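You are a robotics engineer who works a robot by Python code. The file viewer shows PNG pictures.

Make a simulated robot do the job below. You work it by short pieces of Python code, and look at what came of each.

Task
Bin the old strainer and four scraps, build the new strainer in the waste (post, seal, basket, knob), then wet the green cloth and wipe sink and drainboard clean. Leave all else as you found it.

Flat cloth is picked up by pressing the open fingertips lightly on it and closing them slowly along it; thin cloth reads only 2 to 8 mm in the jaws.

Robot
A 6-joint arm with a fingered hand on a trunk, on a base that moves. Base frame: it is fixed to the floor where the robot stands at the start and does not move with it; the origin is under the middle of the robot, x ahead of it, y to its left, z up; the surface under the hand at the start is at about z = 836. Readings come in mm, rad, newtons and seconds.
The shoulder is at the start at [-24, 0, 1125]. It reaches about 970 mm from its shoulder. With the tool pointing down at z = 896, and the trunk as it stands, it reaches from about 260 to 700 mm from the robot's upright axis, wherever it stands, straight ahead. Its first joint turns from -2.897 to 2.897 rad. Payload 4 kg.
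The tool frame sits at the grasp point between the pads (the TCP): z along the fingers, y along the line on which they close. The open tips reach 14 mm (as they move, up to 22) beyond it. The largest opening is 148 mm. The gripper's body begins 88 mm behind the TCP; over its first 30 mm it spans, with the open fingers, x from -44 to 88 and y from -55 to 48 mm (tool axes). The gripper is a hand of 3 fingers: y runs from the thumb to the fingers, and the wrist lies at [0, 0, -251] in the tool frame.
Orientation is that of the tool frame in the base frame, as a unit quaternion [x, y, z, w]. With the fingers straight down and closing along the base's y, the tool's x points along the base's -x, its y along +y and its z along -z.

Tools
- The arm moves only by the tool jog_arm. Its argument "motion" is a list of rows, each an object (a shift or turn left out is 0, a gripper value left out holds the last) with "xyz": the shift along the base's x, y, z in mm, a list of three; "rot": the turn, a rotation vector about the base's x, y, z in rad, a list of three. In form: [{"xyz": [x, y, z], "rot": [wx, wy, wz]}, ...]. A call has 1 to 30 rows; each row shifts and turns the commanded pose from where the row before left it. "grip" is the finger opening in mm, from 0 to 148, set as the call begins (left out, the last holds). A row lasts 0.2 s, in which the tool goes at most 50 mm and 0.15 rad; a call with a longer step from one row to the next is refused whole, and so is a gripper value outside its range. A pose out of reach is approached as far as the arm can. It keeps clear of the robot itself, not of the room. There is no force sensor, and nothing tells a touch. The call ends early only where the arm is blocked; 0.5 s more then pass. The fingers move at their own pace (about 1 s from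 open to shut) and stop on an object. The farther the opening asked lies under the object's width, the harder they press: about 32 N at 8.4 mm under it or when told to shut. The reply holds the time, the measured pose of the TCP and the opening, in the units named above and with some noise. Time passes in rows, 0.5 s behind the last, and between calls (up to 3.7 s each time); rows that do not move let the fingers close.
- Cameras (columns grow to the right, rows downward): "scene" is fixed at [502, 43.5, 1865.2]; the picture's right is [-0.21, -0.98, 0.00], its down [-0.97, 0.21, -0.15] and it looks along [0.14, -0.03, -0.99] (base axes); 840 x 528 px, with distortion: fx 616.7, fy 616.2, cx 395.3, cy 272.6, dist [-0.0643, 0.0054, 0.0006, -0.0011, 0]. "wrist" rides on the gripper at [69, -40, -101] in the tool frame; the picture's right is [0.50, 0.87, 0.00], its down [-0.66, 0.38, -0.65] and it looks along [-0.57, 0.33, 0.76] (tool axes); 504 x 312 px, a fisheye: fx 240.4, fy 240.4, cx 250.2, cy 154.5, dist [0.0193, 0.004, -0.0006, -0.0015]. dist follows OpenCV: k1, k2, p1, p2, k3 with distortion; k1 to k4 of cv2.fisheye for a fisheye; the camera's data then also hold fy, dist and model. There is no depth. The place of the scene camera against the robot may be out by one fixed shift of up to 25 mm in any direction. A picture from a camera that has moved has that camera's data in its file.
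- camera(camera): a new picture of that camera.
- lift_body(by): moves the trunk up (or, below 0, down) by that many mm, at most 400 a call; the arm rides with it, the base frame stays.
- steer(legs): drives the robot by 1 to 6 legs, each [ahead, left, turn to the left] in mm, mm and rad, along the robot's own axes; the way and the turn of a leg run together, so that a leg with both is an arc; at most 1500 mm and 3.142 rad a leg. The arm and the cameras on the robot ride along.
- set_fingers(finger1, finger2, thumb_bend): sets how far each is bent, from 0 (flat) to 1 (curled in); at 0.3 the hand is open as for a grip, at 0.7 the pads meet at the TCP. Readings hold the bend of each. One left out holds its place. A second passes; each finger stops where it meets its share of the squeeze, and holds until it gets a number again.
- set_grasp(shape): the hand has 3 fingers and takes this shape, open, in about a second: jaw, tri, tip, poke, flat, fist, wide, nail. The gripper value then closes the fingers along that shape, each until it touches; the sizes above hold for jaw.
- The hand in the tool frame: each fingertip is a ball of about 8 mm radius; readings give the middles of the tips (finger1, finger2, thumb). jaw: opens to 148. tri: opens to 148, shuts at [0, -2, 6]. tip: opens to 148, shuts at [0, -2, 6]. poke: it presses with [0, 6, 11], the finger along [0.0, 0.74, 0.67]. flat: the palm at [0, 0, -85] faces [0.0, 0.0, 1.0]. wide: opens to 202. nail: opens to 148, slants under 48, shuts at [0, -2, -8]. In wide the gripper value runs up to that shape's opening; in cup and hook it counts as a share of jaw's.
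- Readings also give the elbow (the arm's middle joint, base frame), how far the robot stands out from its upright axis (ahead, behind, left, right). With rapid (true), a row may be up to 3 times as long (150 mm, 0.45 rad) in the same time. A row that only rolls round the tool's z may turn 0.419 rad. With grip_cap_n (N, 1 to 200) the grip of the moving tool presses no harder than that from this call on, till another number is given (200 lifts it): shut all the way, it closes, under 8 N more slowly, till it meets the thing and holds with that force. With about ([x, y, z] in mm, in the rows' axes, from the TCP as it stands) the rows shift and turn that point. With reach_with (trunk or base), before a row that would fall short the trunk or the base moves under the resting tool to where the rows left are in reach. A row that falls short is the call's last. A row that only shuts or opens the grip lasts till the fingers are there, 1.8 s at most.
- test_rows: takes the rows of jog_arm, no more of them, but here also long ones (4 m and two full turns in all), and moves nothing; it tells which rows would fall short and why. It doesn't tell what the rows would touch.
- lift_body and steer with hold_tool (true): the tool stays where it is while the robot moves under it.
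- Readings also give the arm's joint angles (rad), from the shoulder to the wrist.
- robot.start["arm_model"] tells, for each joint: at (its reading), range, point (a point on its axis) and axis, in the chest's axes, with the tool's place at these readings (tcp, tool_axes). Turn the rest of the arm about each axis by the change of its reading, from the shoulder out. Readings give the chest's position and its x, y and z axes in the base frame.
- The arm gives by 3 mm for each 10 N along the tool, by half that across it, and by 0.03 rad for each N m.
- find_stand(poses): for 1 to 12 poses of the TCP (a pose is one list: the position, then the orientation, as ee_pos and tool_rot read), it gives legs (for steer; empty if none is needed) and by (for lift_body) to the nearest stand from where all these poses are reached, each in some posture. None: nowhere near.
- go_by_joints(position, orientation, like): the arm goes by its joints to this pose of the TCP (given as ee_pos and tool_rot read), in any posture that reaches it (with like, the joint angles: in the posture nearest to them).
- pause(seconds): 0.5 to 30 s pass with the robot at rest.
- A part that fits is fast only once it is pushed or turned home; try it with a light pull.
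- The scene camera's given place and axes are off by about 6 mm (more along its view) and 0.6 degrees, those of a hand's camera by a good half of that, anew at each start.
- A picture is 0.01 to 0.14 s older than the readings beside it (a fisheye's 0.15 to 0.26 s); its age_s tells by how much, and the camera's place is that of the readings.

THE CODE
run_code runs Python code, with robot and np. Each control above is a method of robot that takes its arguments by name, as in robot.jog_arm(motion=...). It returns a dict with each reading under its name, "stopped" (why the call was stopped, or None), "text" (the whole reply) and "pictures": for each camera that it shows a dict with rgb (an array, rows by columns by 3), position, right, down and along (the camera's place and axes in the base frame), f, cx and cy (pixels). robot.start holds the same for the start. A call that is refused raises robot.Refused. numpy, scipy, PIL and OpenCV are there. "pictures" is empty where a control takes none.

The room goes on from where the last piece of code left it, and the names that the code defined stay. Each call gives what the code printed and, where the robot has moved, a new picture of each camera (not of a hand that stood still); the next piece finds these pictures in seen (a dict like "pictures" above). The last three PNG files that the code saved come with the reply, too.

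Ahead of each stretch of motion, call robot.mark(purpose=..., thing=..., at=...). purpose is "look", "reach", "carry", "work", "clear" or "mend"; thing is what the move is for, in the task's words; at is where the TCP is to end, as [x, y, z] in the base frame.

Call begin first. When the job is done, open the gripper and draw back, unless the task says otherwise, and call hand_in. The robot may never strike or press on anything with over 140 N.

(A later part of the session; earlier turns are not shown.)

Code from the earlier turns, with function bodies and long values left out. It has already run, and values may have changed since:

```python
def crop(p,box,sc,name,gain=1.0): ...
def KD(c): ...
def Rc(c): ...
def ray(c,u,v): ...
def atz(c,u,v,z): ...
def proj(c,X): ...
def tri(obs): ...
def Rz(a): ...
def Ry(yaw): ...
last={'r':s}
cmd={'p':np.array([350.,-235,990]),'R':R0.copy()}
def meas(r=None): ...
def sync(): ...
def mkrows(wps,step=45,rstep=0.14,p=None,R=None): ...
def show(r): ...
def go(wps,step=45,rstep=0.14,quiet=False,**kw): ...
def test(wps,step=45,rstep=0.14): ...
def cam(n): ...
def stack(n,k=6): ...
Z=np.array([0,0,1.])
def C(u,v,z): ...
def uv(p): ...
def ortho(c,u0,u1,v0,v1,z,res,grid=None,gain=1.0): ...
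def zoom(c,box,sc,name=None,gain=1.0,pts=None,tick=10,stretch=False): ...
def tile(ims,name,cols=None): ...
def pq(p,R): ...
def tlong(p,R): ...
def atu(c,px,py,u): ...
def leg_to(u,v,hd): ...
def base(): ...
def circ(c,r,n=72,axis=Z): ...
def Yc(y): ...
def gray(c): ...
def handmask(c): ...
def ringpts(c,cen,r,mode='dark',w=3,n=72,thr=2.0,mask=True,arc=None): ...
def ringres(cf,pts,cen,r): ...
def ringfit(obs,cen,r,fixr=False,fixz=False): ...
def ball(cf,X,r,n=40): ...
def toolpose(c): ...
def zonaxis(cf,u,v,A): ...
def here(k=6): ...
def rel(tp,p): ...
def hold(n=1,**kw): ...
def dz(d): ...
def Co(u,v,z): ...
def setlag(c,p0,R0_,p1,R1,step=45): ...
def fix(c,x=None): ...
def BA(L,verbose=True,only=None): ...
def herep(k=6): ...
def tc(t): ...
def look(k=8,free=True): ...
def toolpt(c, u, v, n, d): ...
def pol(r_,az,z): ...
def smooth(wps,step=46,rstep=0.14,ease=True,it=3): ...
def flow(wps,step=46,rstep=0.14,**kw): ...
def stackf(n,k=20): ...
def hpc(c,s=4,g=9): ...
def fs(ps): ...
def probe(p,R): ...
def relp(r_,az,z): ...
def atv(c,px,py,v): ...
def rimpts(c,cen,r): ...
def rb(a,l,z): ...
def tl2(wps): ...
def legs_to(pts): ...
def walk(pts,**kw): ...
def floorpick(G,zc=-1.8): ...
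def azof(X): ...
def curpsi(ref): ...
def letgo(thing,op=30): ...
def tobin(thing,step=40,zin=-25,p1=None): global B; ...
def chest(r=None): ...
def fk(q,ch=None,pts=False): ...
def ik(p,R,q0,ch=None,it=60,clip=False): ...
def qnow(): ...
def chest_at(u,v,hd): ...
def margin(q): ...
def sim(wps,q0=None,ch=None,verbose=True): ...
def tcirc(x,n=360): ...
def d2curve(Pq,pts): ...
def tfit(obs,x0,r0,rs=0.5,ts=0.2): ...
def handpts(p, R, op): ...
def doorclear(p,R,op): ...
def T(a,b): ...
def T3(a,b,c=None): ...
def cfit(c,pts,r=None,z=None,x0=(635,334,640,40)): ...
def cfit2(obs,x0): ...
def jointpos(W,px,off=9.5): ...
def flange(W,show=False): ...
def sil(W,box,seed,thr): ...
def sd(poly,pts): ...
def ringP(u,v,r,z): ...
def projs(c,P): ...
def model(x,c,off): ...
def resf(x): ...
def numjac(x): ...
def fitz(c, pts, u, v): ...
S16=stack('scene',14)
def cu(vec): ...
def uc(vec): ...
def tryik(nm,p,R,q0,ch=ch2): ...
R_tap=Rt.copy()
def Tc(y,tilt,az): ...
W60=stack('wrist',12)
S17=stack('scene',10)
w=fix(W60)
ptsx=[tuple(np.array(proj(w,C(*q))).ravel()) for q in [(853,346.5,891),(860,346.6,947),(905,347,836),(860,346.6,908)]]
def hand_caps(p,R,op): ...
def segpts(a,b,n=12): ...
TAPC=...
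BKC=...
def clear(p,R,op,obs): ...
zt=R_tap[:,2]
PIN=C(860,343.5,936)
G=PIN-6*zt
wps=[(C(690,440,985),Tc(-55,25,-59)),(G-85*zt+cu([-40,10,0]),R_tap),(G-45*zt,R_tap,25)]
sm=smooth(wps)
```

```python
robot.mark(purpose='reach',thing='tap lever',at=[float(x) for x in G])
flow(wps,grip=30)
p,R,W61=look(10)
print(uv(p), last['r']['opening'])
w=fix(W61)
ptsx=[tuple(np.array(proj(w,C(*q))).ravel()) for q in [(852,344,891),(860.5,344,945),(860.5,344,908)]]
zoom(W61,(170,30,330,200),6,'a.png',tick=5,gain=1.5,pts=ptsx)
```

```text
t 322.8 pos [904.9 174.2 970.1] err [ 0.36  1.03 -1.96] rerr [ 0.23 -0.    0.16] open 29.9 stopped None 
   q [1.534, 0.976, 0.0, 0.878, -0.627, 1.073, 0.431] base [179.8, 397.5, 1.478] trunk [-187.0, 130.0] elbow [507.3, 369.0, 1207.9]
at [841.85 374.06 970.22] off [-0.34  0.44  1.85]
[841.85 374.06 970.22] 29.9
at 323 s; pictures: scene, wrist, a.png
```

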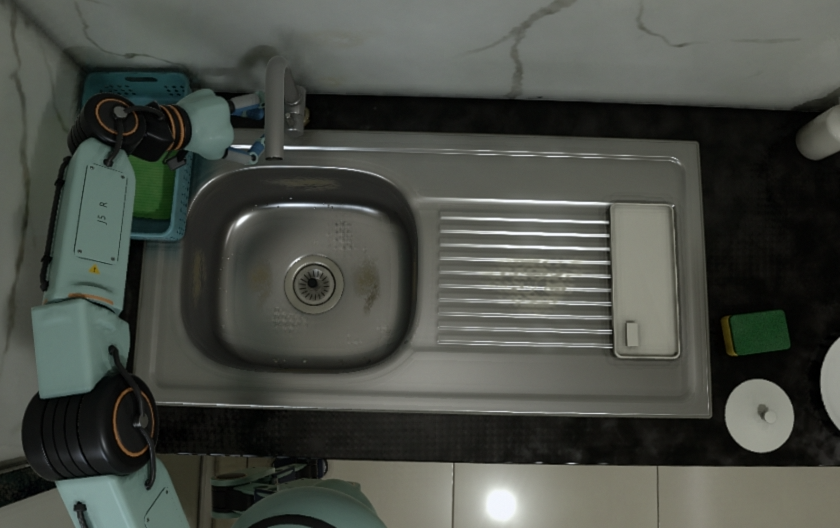

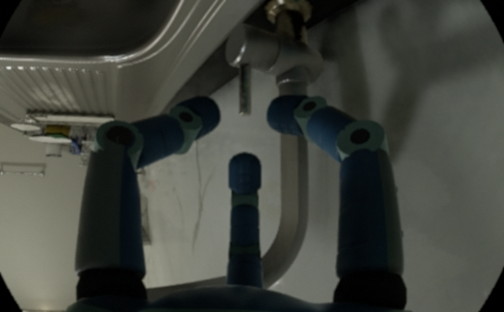

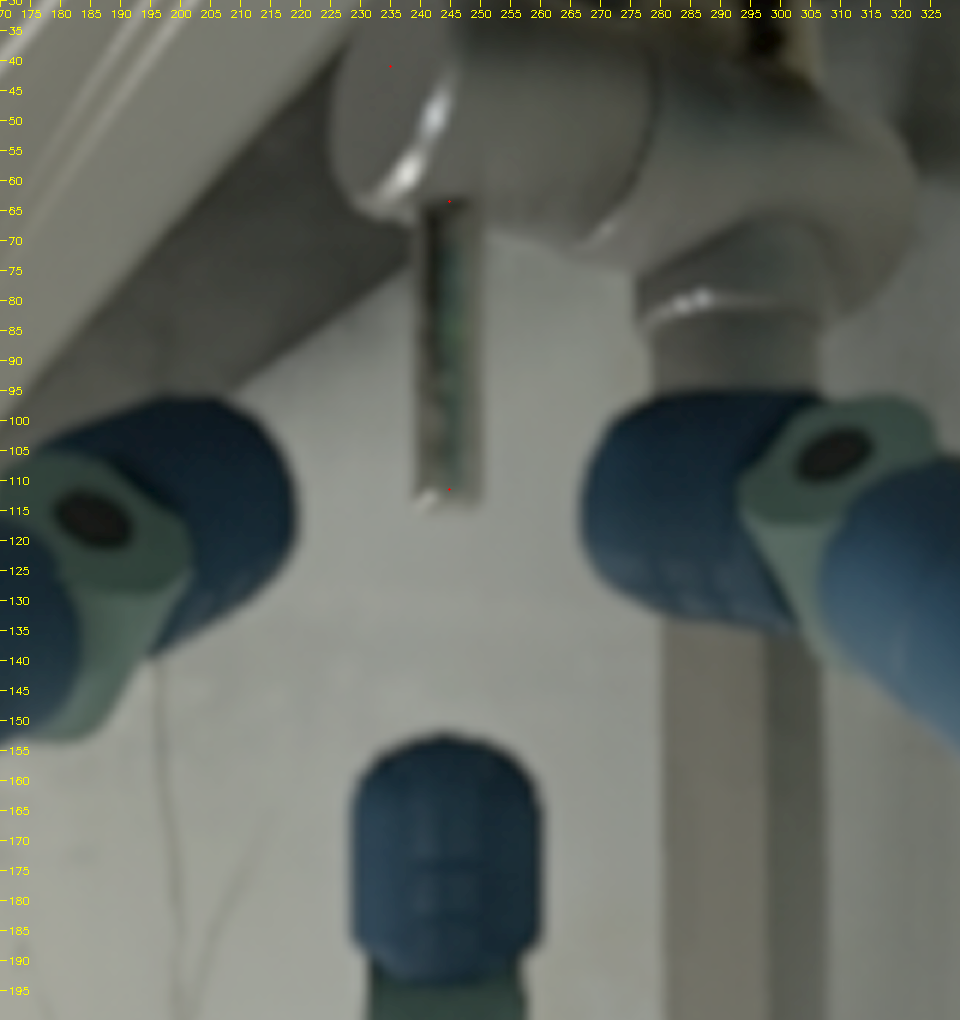

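```python
pt,res=tri([(w,244.7,113.8),(fix(W60),164.6,281),(fix(S17),287.2,115)]); print(uv(pt),np.round(res,1))
PIN=C(860.3,344,930)
G=PIN-5.5*zt
go([(tc(G),R_tap,14)],quiet=True,grip=27)
hold(4,grip=0,grip_cap_n=8)
p,R,W62=look(6,free=False)
print(uv(p), last['r']['opening'], last['r']['fingertips'])
robot.mark(purpose='work',thing='tap lever',at=[float(x) for x in G+cu([-5,6,0])])
go([(cmd['p']+cu([-5,6,0]),R_tap,3)])
p,R,W63=look(6,free=False)
print(uv(p), last['r']['opening'], last['r']['fingertips'])
tile([zoom(x,(180,40,320,200),5,None,tick=10,gain=1.6) for x in (W62,W63)],'a.png',cols=2)
```

```text
[860.09 344.63 945.85] [[ 0.1 -1.3]
 [ 0.8  1.2]
 [ 1.1  0.3]]
at [860.27 347.75 935.51] off [-0.34  0.44  1.85]
[860.27 347.75 935.51] 7.8 [[4.4, 4.1, 4.1], [-18.4, 12.2, 6.0], [-0.1, -11.0, 6.7]]
t 327.9 pos [914.6 150.2 935.9] err [ 3.63 -0.18  0.17] rerr [ 0.38 -0.14  0.58] open 8.2 stopped None 
   q [1.559, 1.045, 0.0, 0.852, -0.637, 1.019, 0.436] base [179.9, 397.5, 1.478] trunk [-187.0, 130.0] elbow [518.2, 358.4, 1191.5]
at [856.29 353.77 935.4 ] off [-0.34  0.44  1.85]
[856.29 353.77 935.4 ] 8.2 [[3.7, 2.0, 3.7], [-16.9, 14.3, 5.7], [-0.4, -6.2, 3.6]]
at 328 s; pictures: scene, wrist, a.png
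```

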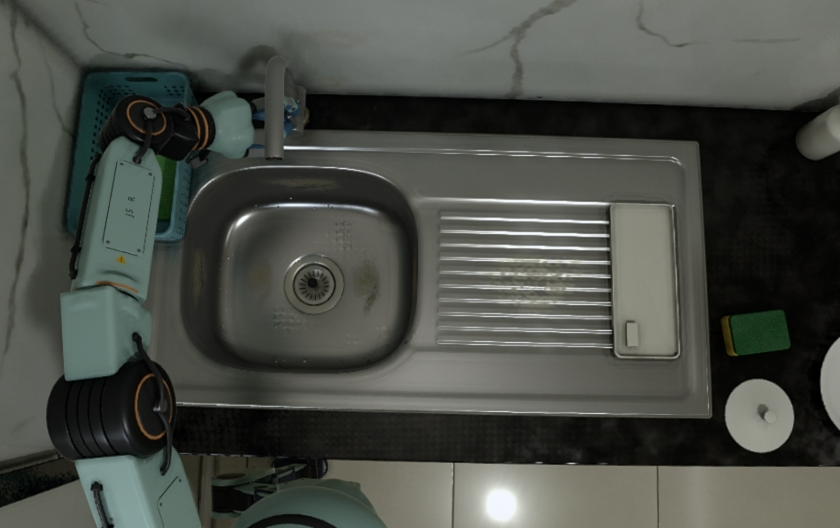

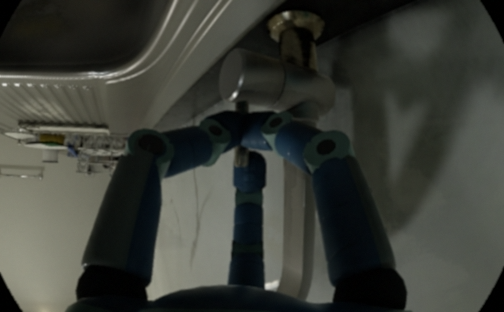

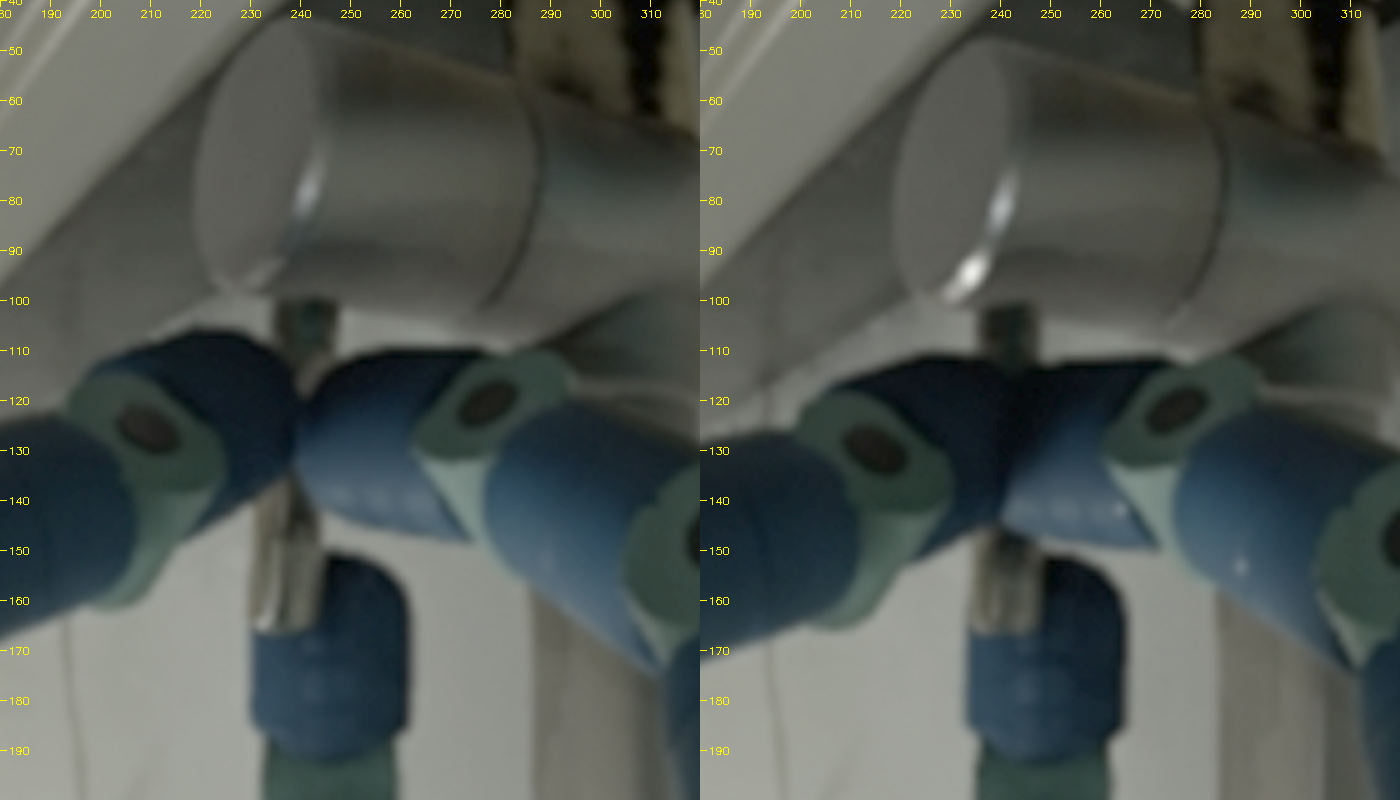

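```python
for v_ in (353,343,333,323):
    for tl in (45,50,55):
        Rr=Tc(-89,tl,-59); p_=C(858,v_,935)
        print(v_,tl,clear(p_,Rr,10,TAPC[:4]),clear(p_,Rr,40,TAPC[:4]),clear(p_,Rr,10,BKC))
print(last['r']['bend'])
```

```text
353 45 (np.float64(18.2), (3, 0)) (np.float64(14.8), (6, 0)) (np.float64(15.7), (10, 0))
353 50 (np.float64(17.6), (3, 0)) (np.float64(15.2), (6, 0)) (np.float64(10.5), (10, 0))
353 55 (np.float64(17.1), (3, 0)) (np.float64(14.3), (3, 0)) (np.float64(9.9), (10, 0))
343 45 (np.float64(15.9), (3, 0)) (np.float64(11.0), (3, 0)) (np.float64(24.8), (10, 0))
343 50 (np.float64(15.5), (3, 0)) (np.float64(9.9), (3, 0)) (np.float64(20.3), (10, 0))
343 55 (np.float64(15.0), (3, 0)) (np.float64(8.9), (3, 0)) (np.float64(19.9), (10, 0))
333 45 (np.float64(15.9), (3, 0)) (np.float64(7.7), (3, 0)) (np.float64(34.1), (10, 0))
333 50 (np.float64(15.6), (3, 0)) (np.float64(6.9), (3, 0)) (np.float64(30.2), (10, 0))
333 55 (np.float64(15.3), (3, 0)) (np.float64(6.1), (3, 0)) (np.float64(29.8), (10, 0))
323 45 (np.float64(15.0), (9, 2)) (np.float64(7.5), (3, 0)) (np.float64(43.7), (10, 0))
323 50 (np.float64(15.5), (4, 0)) (np.float64(7.0), (3, 0)) (np.float64(40.2), (10, 0))
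323 55 (np.float64(15.6), (4, 0)) (np.float64(6.5), (3, 0)) (np.float64(39.8), (10, 0))
[0.72, 0.63, 0.69]
at 328 s; pictures: none, as the robot has not moved
```

```python
r=robot.set_fingers(finger2=0.54); last['r']=r
print(r['fingertips'],uv(cmd['p']))
robot.mark(purpose='work',thing='tap lever',at=[float(x) for x in C(858,333,935)])
go([(tc(C(858,333,935)),R_tap,5)])
p,R,W64=look(6,free=False)
print(uv(p), last['r']['opening'], last['r']['fingertips'])
zoom(W64,(150,20,350,200),5,'a.png',tick=10,gain=1.6)
```

```text
[[3.2, 2.5, 4.3], [-30.4, 19.5, 5.8], [0.6, -5.1, 4.7]] [852.87 353.68 935.73]
t 331.0 pos [912.2 131.2 936.5] err [ 1.28  1.69 -0.35] rerr [-0.1  -0.05 -0.06] open 0.0 stopped None 
   q [1.585, 1.058, 0.0, 0.838, -0.641, 1.016, 0.419] base [179.8, 397.5, 1.478] trunk [-187.0, 130.0] elbow [522.3, 349.0, 1186.0]
at [857.93 334.59 936.1 ] off [-0.34  0.44  1.85]
[857.93 334.59 936.1 ] 0.0 [[1.7, 3.1, 3.3], [-32.2, 18.7, 5.9], [0.0, -5.3, 4.2]]
at 332 s; pictures: scene, wrist, a.png
```

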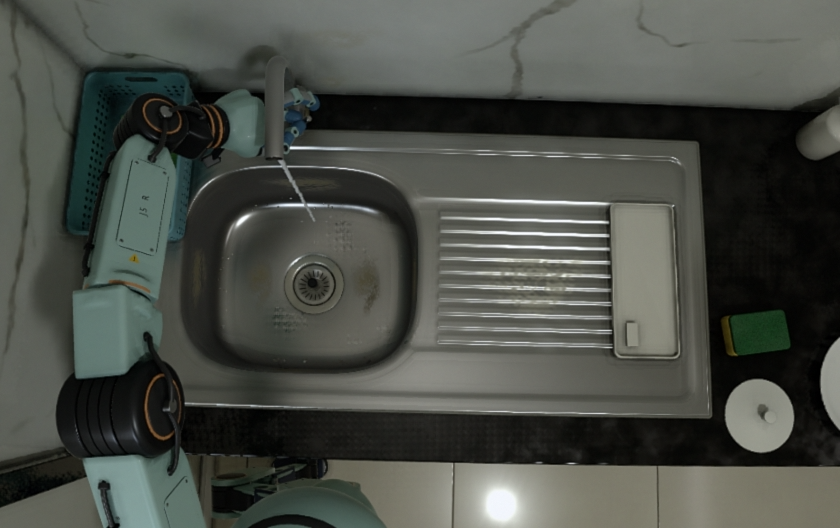

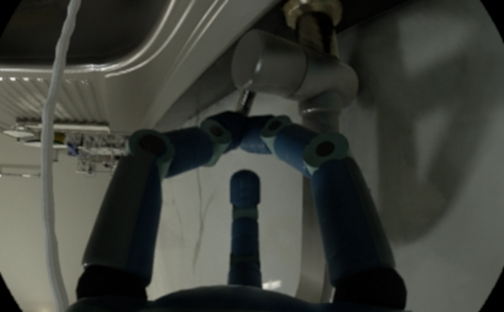

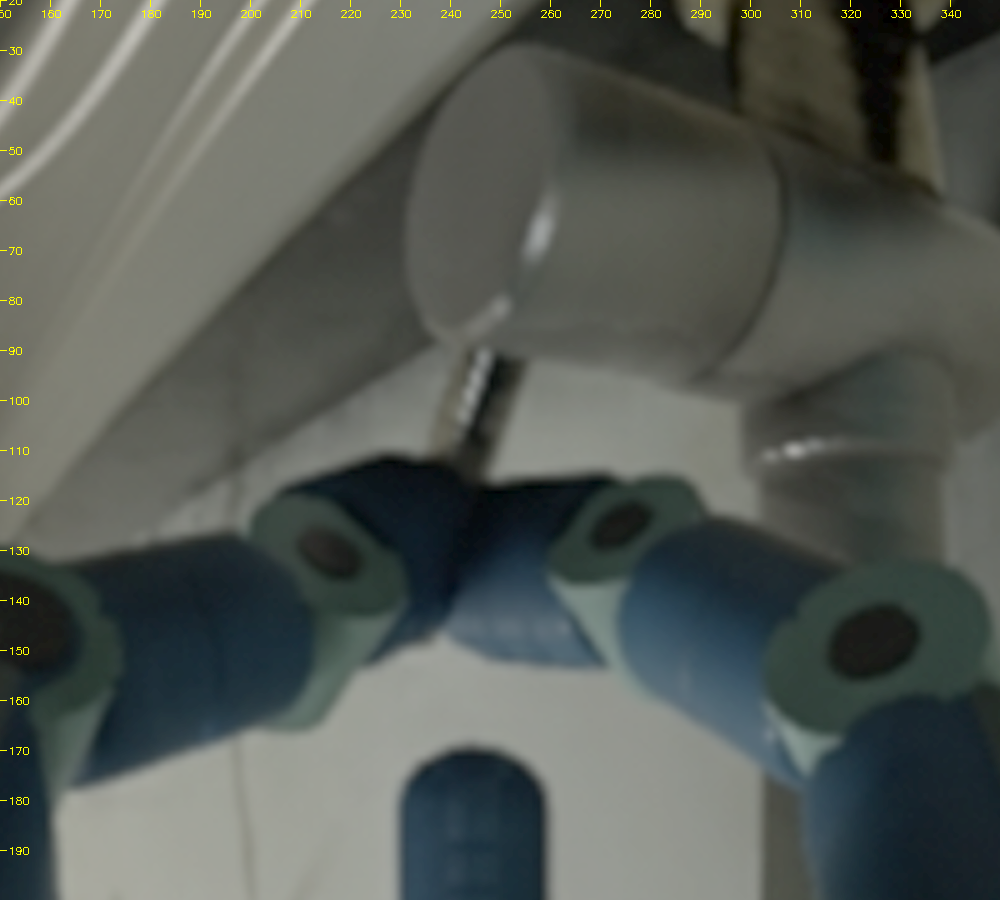

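```python
S18=stack('scene',4)
print('stream at floor',uv(atz(fix(S18),314,221,648)))
def checkpath(wps,op,obs,step=46):
    sm=smooth(wps,step=step)
    o=[]
    for x in sm:
        caps=hand_caps(x[0],x[1],op)
        vm=max(max(uv(a)[1],uv(b)[1])+r for a,b,r in caps); um=max(max(uv(a)[0],uv(b)[0])+r for a,b,r in caps)
        o.append((float(clear(x[0],x[1],op,obs)[0]),round(698-vm),round(950-um)))
    return o
p0=cmd['p']
wps=[(p0-45*zt+cu([0,8,0]),R_tap,22),(C(800,455,1005),Tc(-120,32,-45)),(C(778,545,1000),Tc(-175,18,-5)),(C(772,600,975),Tc(-207,12,15)),(C(772,602,905),Tc(-210,6,17),30)]
print(checkpath(wps,64,TAPC+BKC))
sim(wps)
```

```text
stream at floor [762.13 338.67 648.  ]
[(10.8, 146, 65), (4.8, 120, 77), (7.7, 116, 79), (16.2, 111, 83), (28.4, 105, 88), (42.6, 100, 93), (39.6, 89, 94), (33.8, 82, 94), (33.1, 77, 95), (37.5, 73, 96), (45.2, 72, 99), (48.0, 73, 103), (39.5, 76, 107), (34.3, 74, 113), (36.9, 59, 107), (45.6, 47, 101), (47.1, 38, 96), (42.6, 34, 92), (21.2, 26, 84), (12.2, 26, 79)]
rows 23 maxerr 0.0 min margin [1.28, 1.0, 0.7, 2.22, 0.75, 0.67] max dq [0.02, 0.06, 0.05, 0.07, 0.05, 0.15] end [1.44, 1.02, 0.0, 0.74, 0.19, 1.26, 2.33]
at 332 s; pictures: none, as the robot has not moved
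```

```python
robot.mark(purpose='clear',thing='tap lever',at=[float(x) for x in p0-55*zt+cu([0,14,0])])
go([(p0-55*zt+cu([0,14,0]),R_tap,28)],quiet=True)
robot.mark(purpose='reach',thing='green cloth',at=[float(x) for x in C(772,602,857)])
flow(wps[1:],grip=64,grip_cap_n=200)
p,R,W65=look(8)
S19=stack('scene',6)
print(uv(p), last['r']['opening'], last['r']['fingertips'])
zoom(S19,(245,40,345,240),5,'a.png',tick=10,gain=1.5)
zoom(W65,(100,0,400,260),4,'b.png',tick=10,gain=1.8)
```

```text
t 337.0 pos [888.9 411.  903.7] err [ 0.19  0.42 -1.3 ] rerr [-0.08 -0.06  0.03] open 63.0 stopped None 
   q [1.435, 1.025, 0.0, 0.731, 0.19, 1.257, 2.332] base [179.8, 397.5, 1.478] trunk [-187.0, 130.0] elbow [519.7, 402.4, 1184.4]
at [772.46 602.88 902.75] off [-0.65 -0.75  2.25]
[772.46 602.88 902.75] 63.0 [[35.2, 20.8, 5.9], [-34.7, 20.6, 5.9], [-0.3, -40.2, 5.9]]
at 337 s; pictures: scene, wrist, a.png, b.png
```

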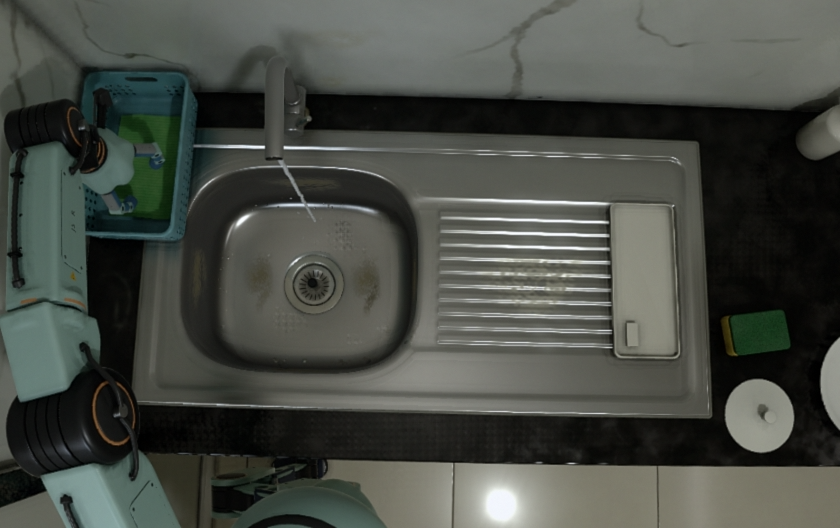

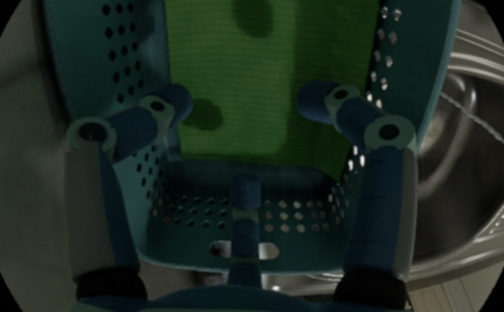

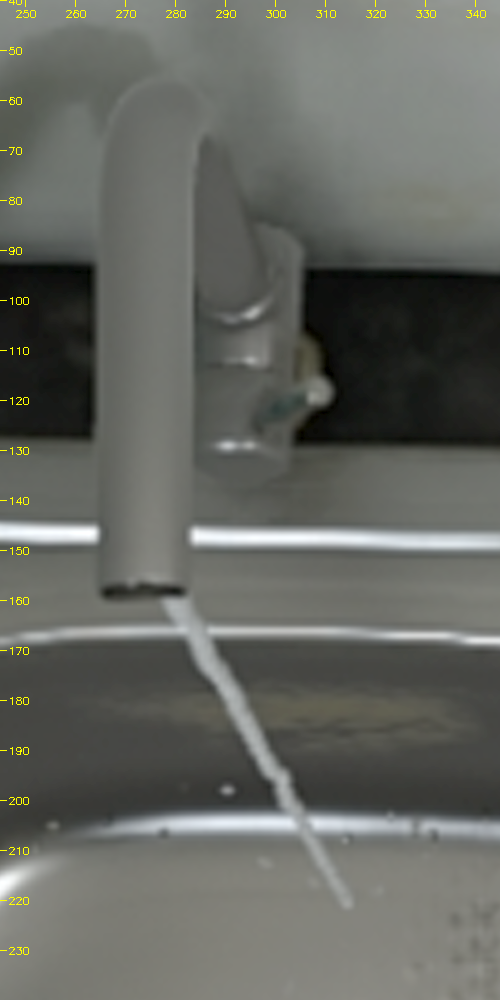

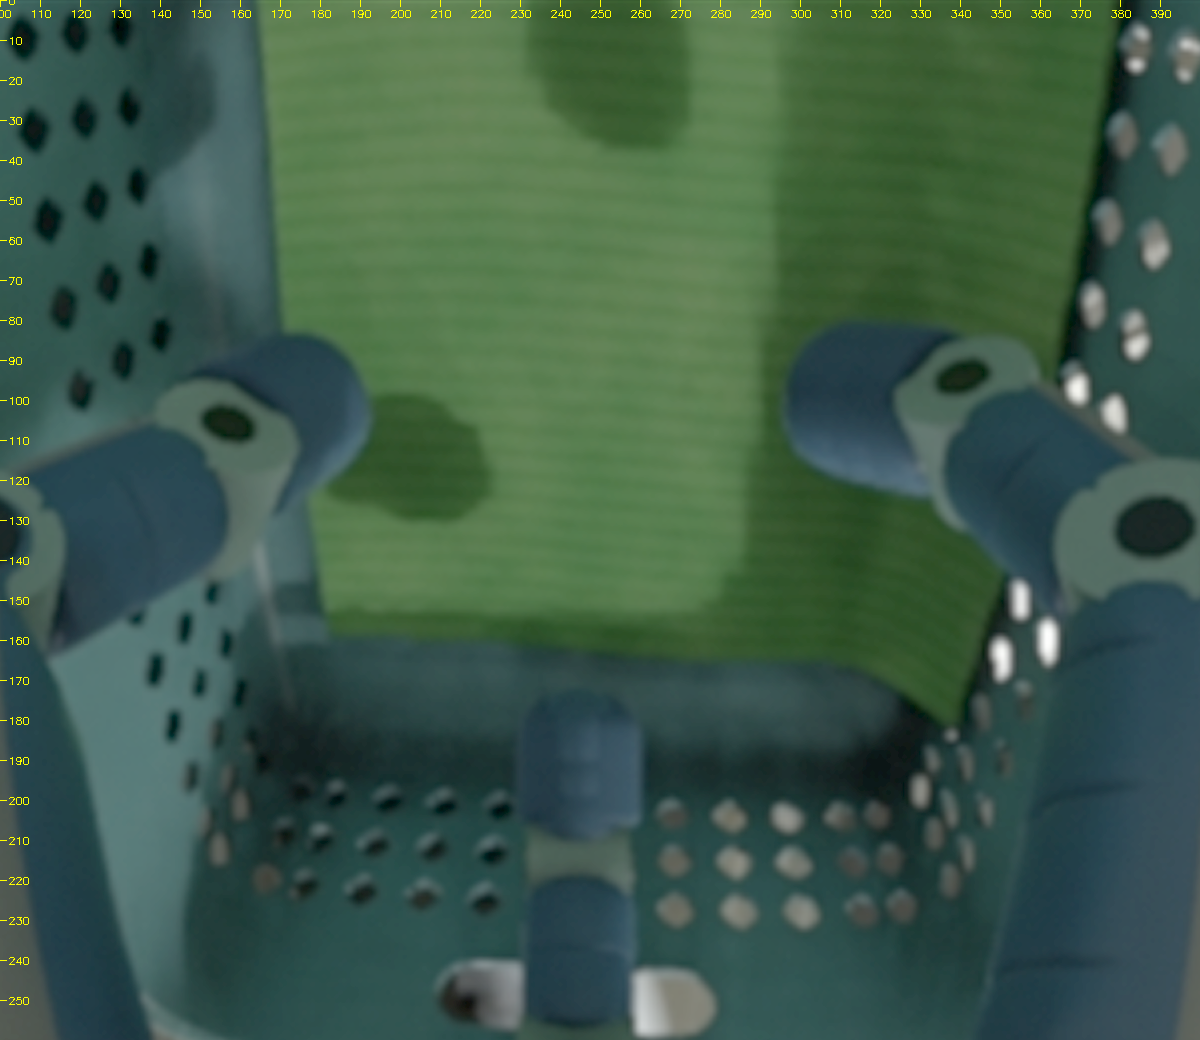

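```python
w=fix(W65); s=fix(S16)
pt,res=tri([(w,182,158.7),(s,108.5,215)]); print('corner',uv(pt),np.round(res,1))
for z in (838,842,846):
    print(z,uv(atz(w,182,158.7,z)),uv(atz(s,108.5,215,z)),'| edge',uv(atz(w,165,0,z)),uv(atz(s,120.7,114.5,z)),'| bend',uv(atz(w,312,166,z)),uv(atz(w,332,20,z)))
print(uv(tri([(w,338,182),(s,166,219)])[0]))
print(uv(atz(s,133,217.5,842)),uv(atz(s,160,219,842)),uv(atz(w,250,162.5,842)))
print('lever tip',uv(atu(fix(S19),308.7,118,860)) if True else None)
```

```text
corner [718.9  659.47 846.28] [[ 0.5 -0.2]
 [-0.3 -0. ]]
838 [712.71 663.07 838.  ] [720.82 663.02 838.  ] | edge [848.46 660.58 838.  ] [901.42 660.2  838.  ] | bend [707.02 543.03 838.  ] [834.31 543.77 838.  ]
842 [715.61 661.56 842.  ] [719.9  661.06 842.  ] | edge [848.24 659.13 842.  ] [899.77 658.26 842.  ] | bend [710.05 544.28 842.  ] [834.41 545.   842.  ]
846 [718.51 660.05 846.  ] [718.97 659.11 846.  ] | edge [848.02 657.68 846.  ] [898.13 656.32 846.  ] | bend [713.08 545.53 846.  ] [834.52 546.24 846.  ]
[713.28 538.92 876.98]
[716.46 618.23 842.  ] [714.88 571.6  842.  ] [712.94 600.31 842.  ]
lever tip [860.   314.22 936.95]
at 337 s; pictures: none, as the robot has not moved
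```

```python
Rcl=Tc(-210,2,17)
gp=C(777,598,855.5)
sim([(gp,Rcl)])
go([(tc(C(777,598,868)),Rcl,20),(tc(gp),Rcl,5)])
p,R,W66=look(4,free=False)
print(last['r']['fingertips'],[uv(p+R@np.array(t)) for t in last['r']['fingertips']])
robot.mark(purpose='reach',thing='green cloth',at=[float(x) for x in gp])
r=hold(8,grip=0,grip_cap_n=7.5)
p,R,W67=look(4,free=False)
print(uv(p), last['r']['opening'], last['r']['fingertips'])
tile([zoom(x,(130,20,360,230),3.5,None,tick=10,gain=1.8) for x in (W66,W67)],'a.png',cols=2)
```

```text
rows 1 maxerr 0.0 min margin [1.43, 0.88, 0.52, 2.67, 0.65, 0.66] max dq [0.0, 0.16, 0.18, 0.0, 0.1, 0.01] end [1.43, 1.18, 0.0, 0.55, 0.19, 1.35, 2.34]
t 338.9 pos [892.  404.6 861.8] err [-0.02 -0.2   4.05] rerr [0.13 0.17 0.08] open 63.5 stopped None 
   q [1.435, 1.185, 0.0, 0.527, 0.19, 1.375, 2.339] base [179.8, 397.5, 1.478] trunk [-187.0, 130.0] elbow [538.0, 394.4, 1131.0]
at [776.21 597.66 860.42] off [-0.65 -0.75  2.25]
[[35.2, 20.8, 5.9], [-34.2, 19.2, 5.2], [-0.3, -40.2, 5.9]] [array([796.48, 562.14, 854.61]), array([737.16, 598.2 , 854.09]), array([796.19, 632.71, 855.6 ])]
at [776.24 598.93 861.26] off [-0.65 -0.75  2.25]
[776.24 598.93 861.26] 8.1 [[24.9, 15.6, 5.4], [-15.0, 9.3, 6.0], [-0.1, -2.8, 7.1]]
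at 342 s; pictures: scene, wrist, a.png
```

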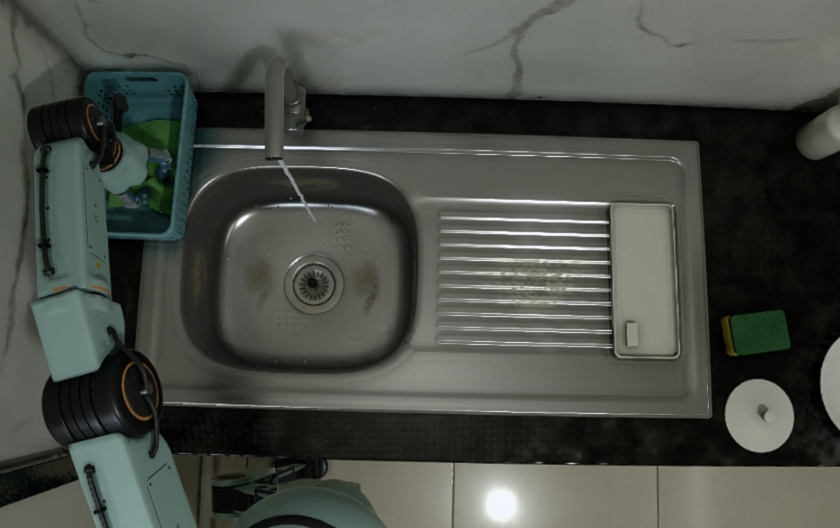

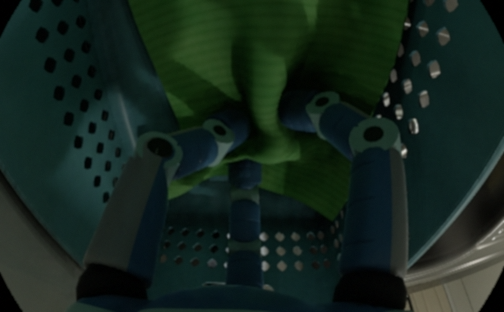

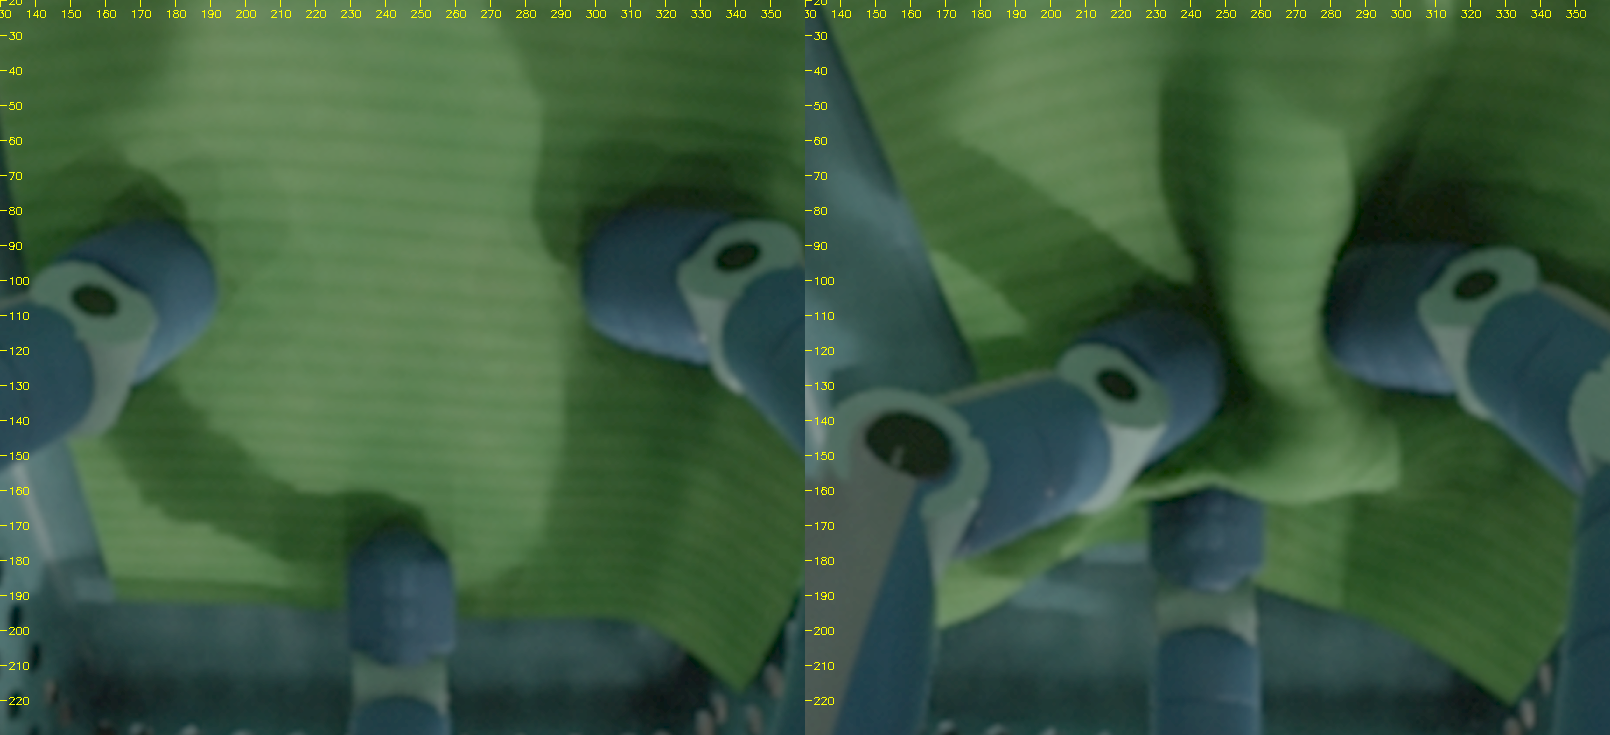

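```python
go([(cmd['p']+Z*2.5,Rcl,2.5)],quiet=True,grip=0,grip_cap_n=200)
hold(2)
p,R,W68=look(4,free=False)
print(uv(p), last['r']['opening'], last['r']['fingertips'])
zoom(W68,(130,20,360,230),4.5,'a.png',tick=10,gain=1.8)
```

```text
at [776.13 598.63 861.07] off [-0.65 -0.75  2.25]
[776.13 598.63 861.07] 6.5 [[14.1, 9.2, 0.5], [-12.0, 10.1, 5.3], [0.1, -0.8, 5.0]]
at 344 s; pictures: scene, wrist, a.png
```

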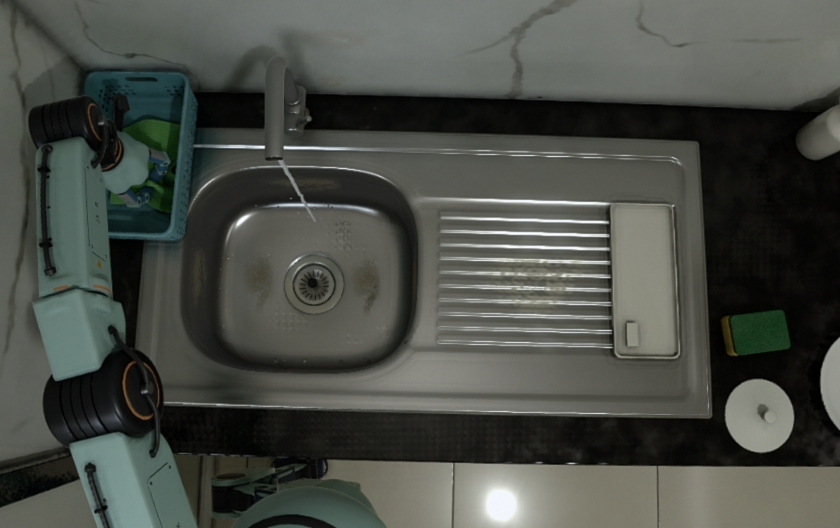

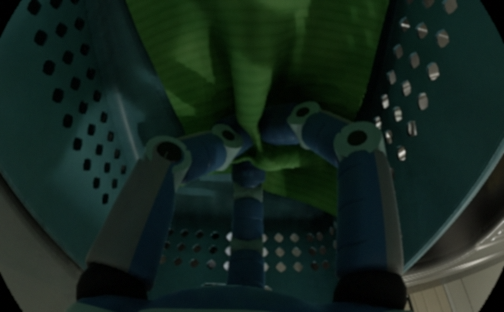

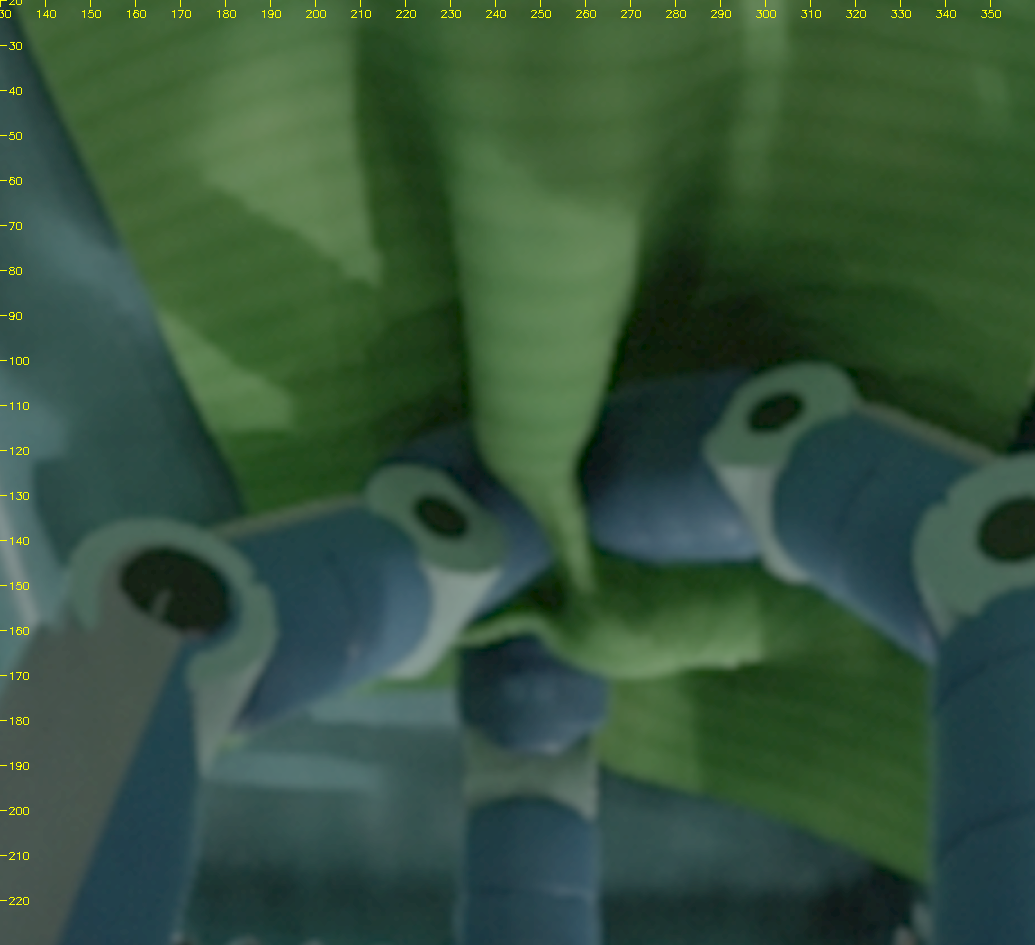

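```python
robot.mark(purpose='carry',thing='green cloth',at=[float(x) for x in C(745,340,940)])
wps=[(C(778,598,880),Tc(-210,4,17),10),(C(785,598,950),Tc(-208,15,15),22)]
print(checkpath(wps,10,TAPC+BKC)); sim(wps)
go(wps)
p,R,W69=look(4)
S20=stack('scene',4)
print(uv(p), last['r']['opening'], last['r']['fingertips'])
zoom(S20,(40,55,240,255),5,'a.png',tick=10,gain=1.5)
```

```text
[(27.7, 48, 69), (28.1, 49, 75), (44.6, 49, 82), (54.1, 50, 86)]
rows 6 maxerr 0.0 min margin [1.41, 0.88, 0.5, 2.66, 0.64, 0.66] max dq [0.0, 0.07, 0.1, 0.0, 0.07, 0.02] end [1.46, 0.88, 0.0, 0.91, 0.2, 1.07, 2.26]
t 345.3 pos [900.4 404.8 949.9] err [-0.06  1.07 -0.1 ] rerr [-0.1  -0.01  0.02] open 6.5 stopped None 
   q [1.456, 0.878, 0.0, 0.911, 0.204, 1.073, 2.262] base [179.8, 397.5, 1.478] trunk [-187.0, 130.0] elbow [490.3, 402.0, 1239.1]
at [783.46 599.64 948.03] off [ 1.13 -1.95  1.97]
[783.46 599.64 948.03] 6.5 [[14.1, 9.2, 0.5], [-12.0, 10.1, 5.3], [0.1, -0.8, 5.0]]
at 346 s; pictures: scene, wrist, a.png
```

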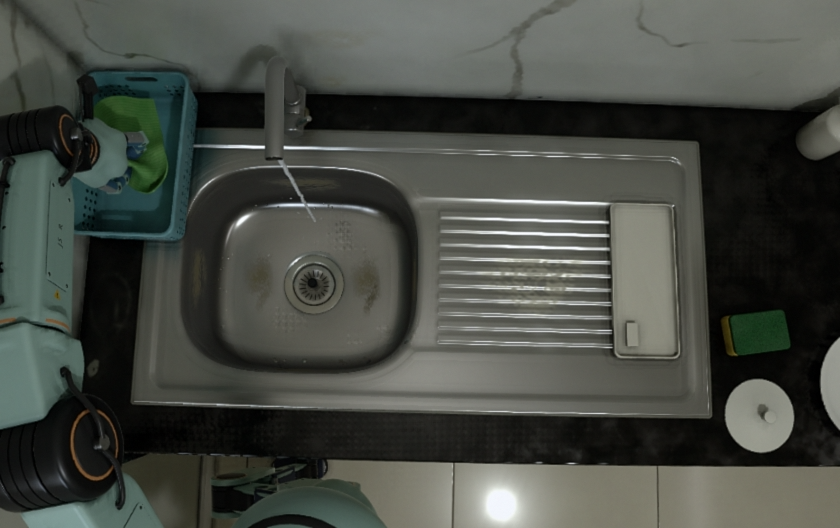

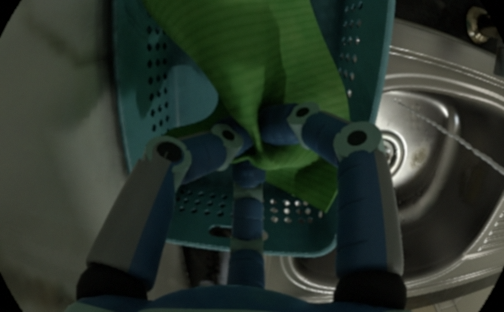

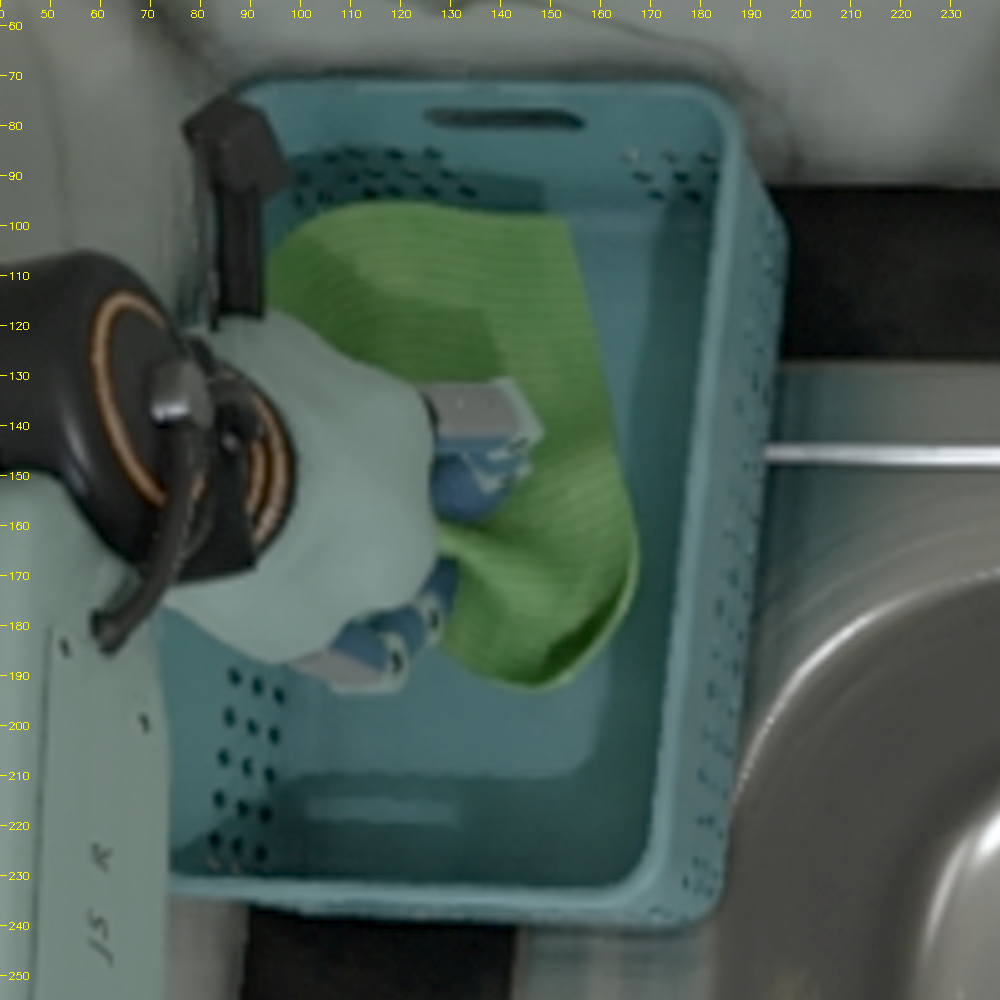

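```python
STR=np.array([763.,339.])
Rw=Tc(-125,52,18)
wps=[(C(775,592,1015),Tc(-200,26,15),30),(C(735,500,1015),Tc(-178,34,12)),(C(730,440,930),Tc(-150,45,15)),(C(745,385,868),Rw),(C(748,330,865),Rw,14)]
print(checkpath(wps,10,TAPC+BKC)); sim(wps)
Rx=Tc(-25,62,50)
print(ik(C(858,320,935),Rx,np.array([1.9,1.0,0,1.2,1.0,1.0,0.])), clear(C(858,333,935),Rx,10,TAPC), clear(C(858,333,935),Rx,10,[(C(763,339,650),C(763,339,1055),4)]))
```

```text
[(63.7, 51, 96), (76.9, 60, 119), (70.2, 80, 140), (58.4, 106, 161), (48.9, 133, 181), (43.9, 149, 191), (33.2, 160, 195), (31.4, 171, 195), (27.9, 183, 195), (43.0, 197, 193), (50.8, 212, 190), (51.7, 229, 187), (84.1, 268, 183), (83.5, 290, 181)]
rows 17 maxerr 0.0 min margin [0.92, 1.18, 0.62, 0.63, 0.93, 0.74] max dq [0.05, 0.08, 0.17, 0.46, 0.12, 0.61] end [1.94, 0.78, 0.0, 1.89, 2.09, 0.63, -1.48]
(array([ 2.07,  1.16,  0.  ,  0.99,  1.4 ,  1.15, -2.18]), np.float64(0.01627377410289458)) (np.float64(6.9), (0, 4)) (np.float64(18.6), (5, 0))
at 346 s; pictures: none, as the robot has not moved
```

```python
STC=[(C(763,339,650),C(763,339,1055),4)]
Rw=Tc(-122,36,55)
wps=[(C(772,592,1015),Tc(-200,25,17),30),(C(715,490,1015),Tc(-178,24,28)),(C(675,350,935),Tc(-145,30,48)),(C(690,285,875),Rw),(C(742,320,868),Rw,12)]
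print(checkpath(wps,10,TAPC+BKC)); sim(wps)
print([float(clear(x[0],x[1],10,STC)[0]) for x in smooth(wps)])
Rx=Tc(-55,58,52)
sim(wps+[(C(790,275,930),Tc(-85,50,53)),(C(850,285,940),Rx),(C(856,330,938),Rx)])
for v_ in (290,310,330,335): print(v_,clear(C(856,v_,938),Rx,10,TAPC), clear(C(856,v_,938),Rx,10,STC))
```

```text
[(63.9, 51, 97), (76.4, 63, 123), (67.3, 88, 142), (55.5, 123, 163), (55.1, 162, 183), (58.0, 195, 202), (45.3, 224, 214), (36.9, 254, 221), (43.8, 281, 226), (53.4, 311, 229), (62.4, 337, 228), (73.4, 353, 223), (57.6, 346, 192), (47.4, 333, 173)]
rows 19 maxerr 0.0 min margin [0.74, 1.14, 0.86, 1.86, 0.93, 0.74] max dq [0.08, 0.08, 0.14, 0.13, 0.08, 0.33] end [2.03, 0.92, 0.0, 1.41, 0.99, 0.97, -0.38]
[196.8, 188.1, 164.9, 133.9, 101.3, 77.4, 56.1, 41.0, 36.2, 40.8, 48.1, 50.2, 23.0, 2.1]
rows 29 maxerr 0.0 min margin [0.72, 0.86, 0.83, 1.56, 0.79, 0.74] max dq [0.08, 0.08, 0.14, 0.13, 0.08, 0.33] end [2.05, 1.15, 0.0, 0.95, 1.3, 1.15, -1.55]
290 (np.float64(37.4), (0, 4)) (np.float64(53.0), (10, 0))
310 (np.float64(22.4), (0, 4)) (np.float64(34.5), (10, 0))
330 (np.float64(12.1), (0, 4)) (np.float64(17.4), (10, 0))
335 (np.float64(10.7), (0, 4)) (np.float64(13.5), (10, 0))
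at 346 s; pictures: none, as the robot has not moved
```

```python
robot.mark(purpose='carry',thing='green cloth',at=[float(x) for x in C(690,285,875)])
flow(wps[:-1])
W70=cam('wrist'); S21=cam('scene')
robot.mark(purpose='work',thing='green cloth (wet it under the tap)',at=[float(x) for x in C(742,320,868)])
go([(C(742,320,868),Rw,8)])
p,R,W71=look(3)
S22=stack('scene',3)
print(uv(p), last['r']['opening'], last['r']['fingertips'])
tile([zoom(x,(240,120,420,300),4,None,tick=10,gain=1.5) for x in (S21,S22)],'a.png',cols=2)
tile([zoom(x,(0,0,504,312),1.6,None,tick=50,gain=1.5) for x in (W70,W71)],'b.png',cols=2)
```

```text
t 348.9 pos [737.9 122.2 874.7] err [ 1.16  1.65 -0.3 ] rerr [ 0.14 -0.01  0.06] open 6.2 stopped None 
   q [2.119, 0.846, 0.0, 1.569, 1.007, 0.972, -0.511] base [179.8, 397.5, 1.478] trunk [-187.0, 130.0] elbow [426.2, 217.8, 1284.6]
t 350.9 pos [797.1 144.6 866.2] err [ 1.76  1.8  -1.8 ] rerr [ 0.1   0.   -0.22] open 6.2 stopped None 
   q [2.03, 0.927, 0.0, 1.401, 0.995, 0.965, -0.379] base [179.8, 397.5, 1.478] trunk [-187.0, 130.0] elbow [455.8, 226.2, 1252.9]
at [743.34 320.53 866.3 ] off [-1.42 -0.21  1.7 ]
[743.34 320.53 866.3 ] 6.2 [[11.4, 10.8, 0.6], [-13.5, 7.1, 5.3], [0.1, -1.7, 5.7]]
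at 352 s; pictures: scene, wrist, a.png, b.png
```

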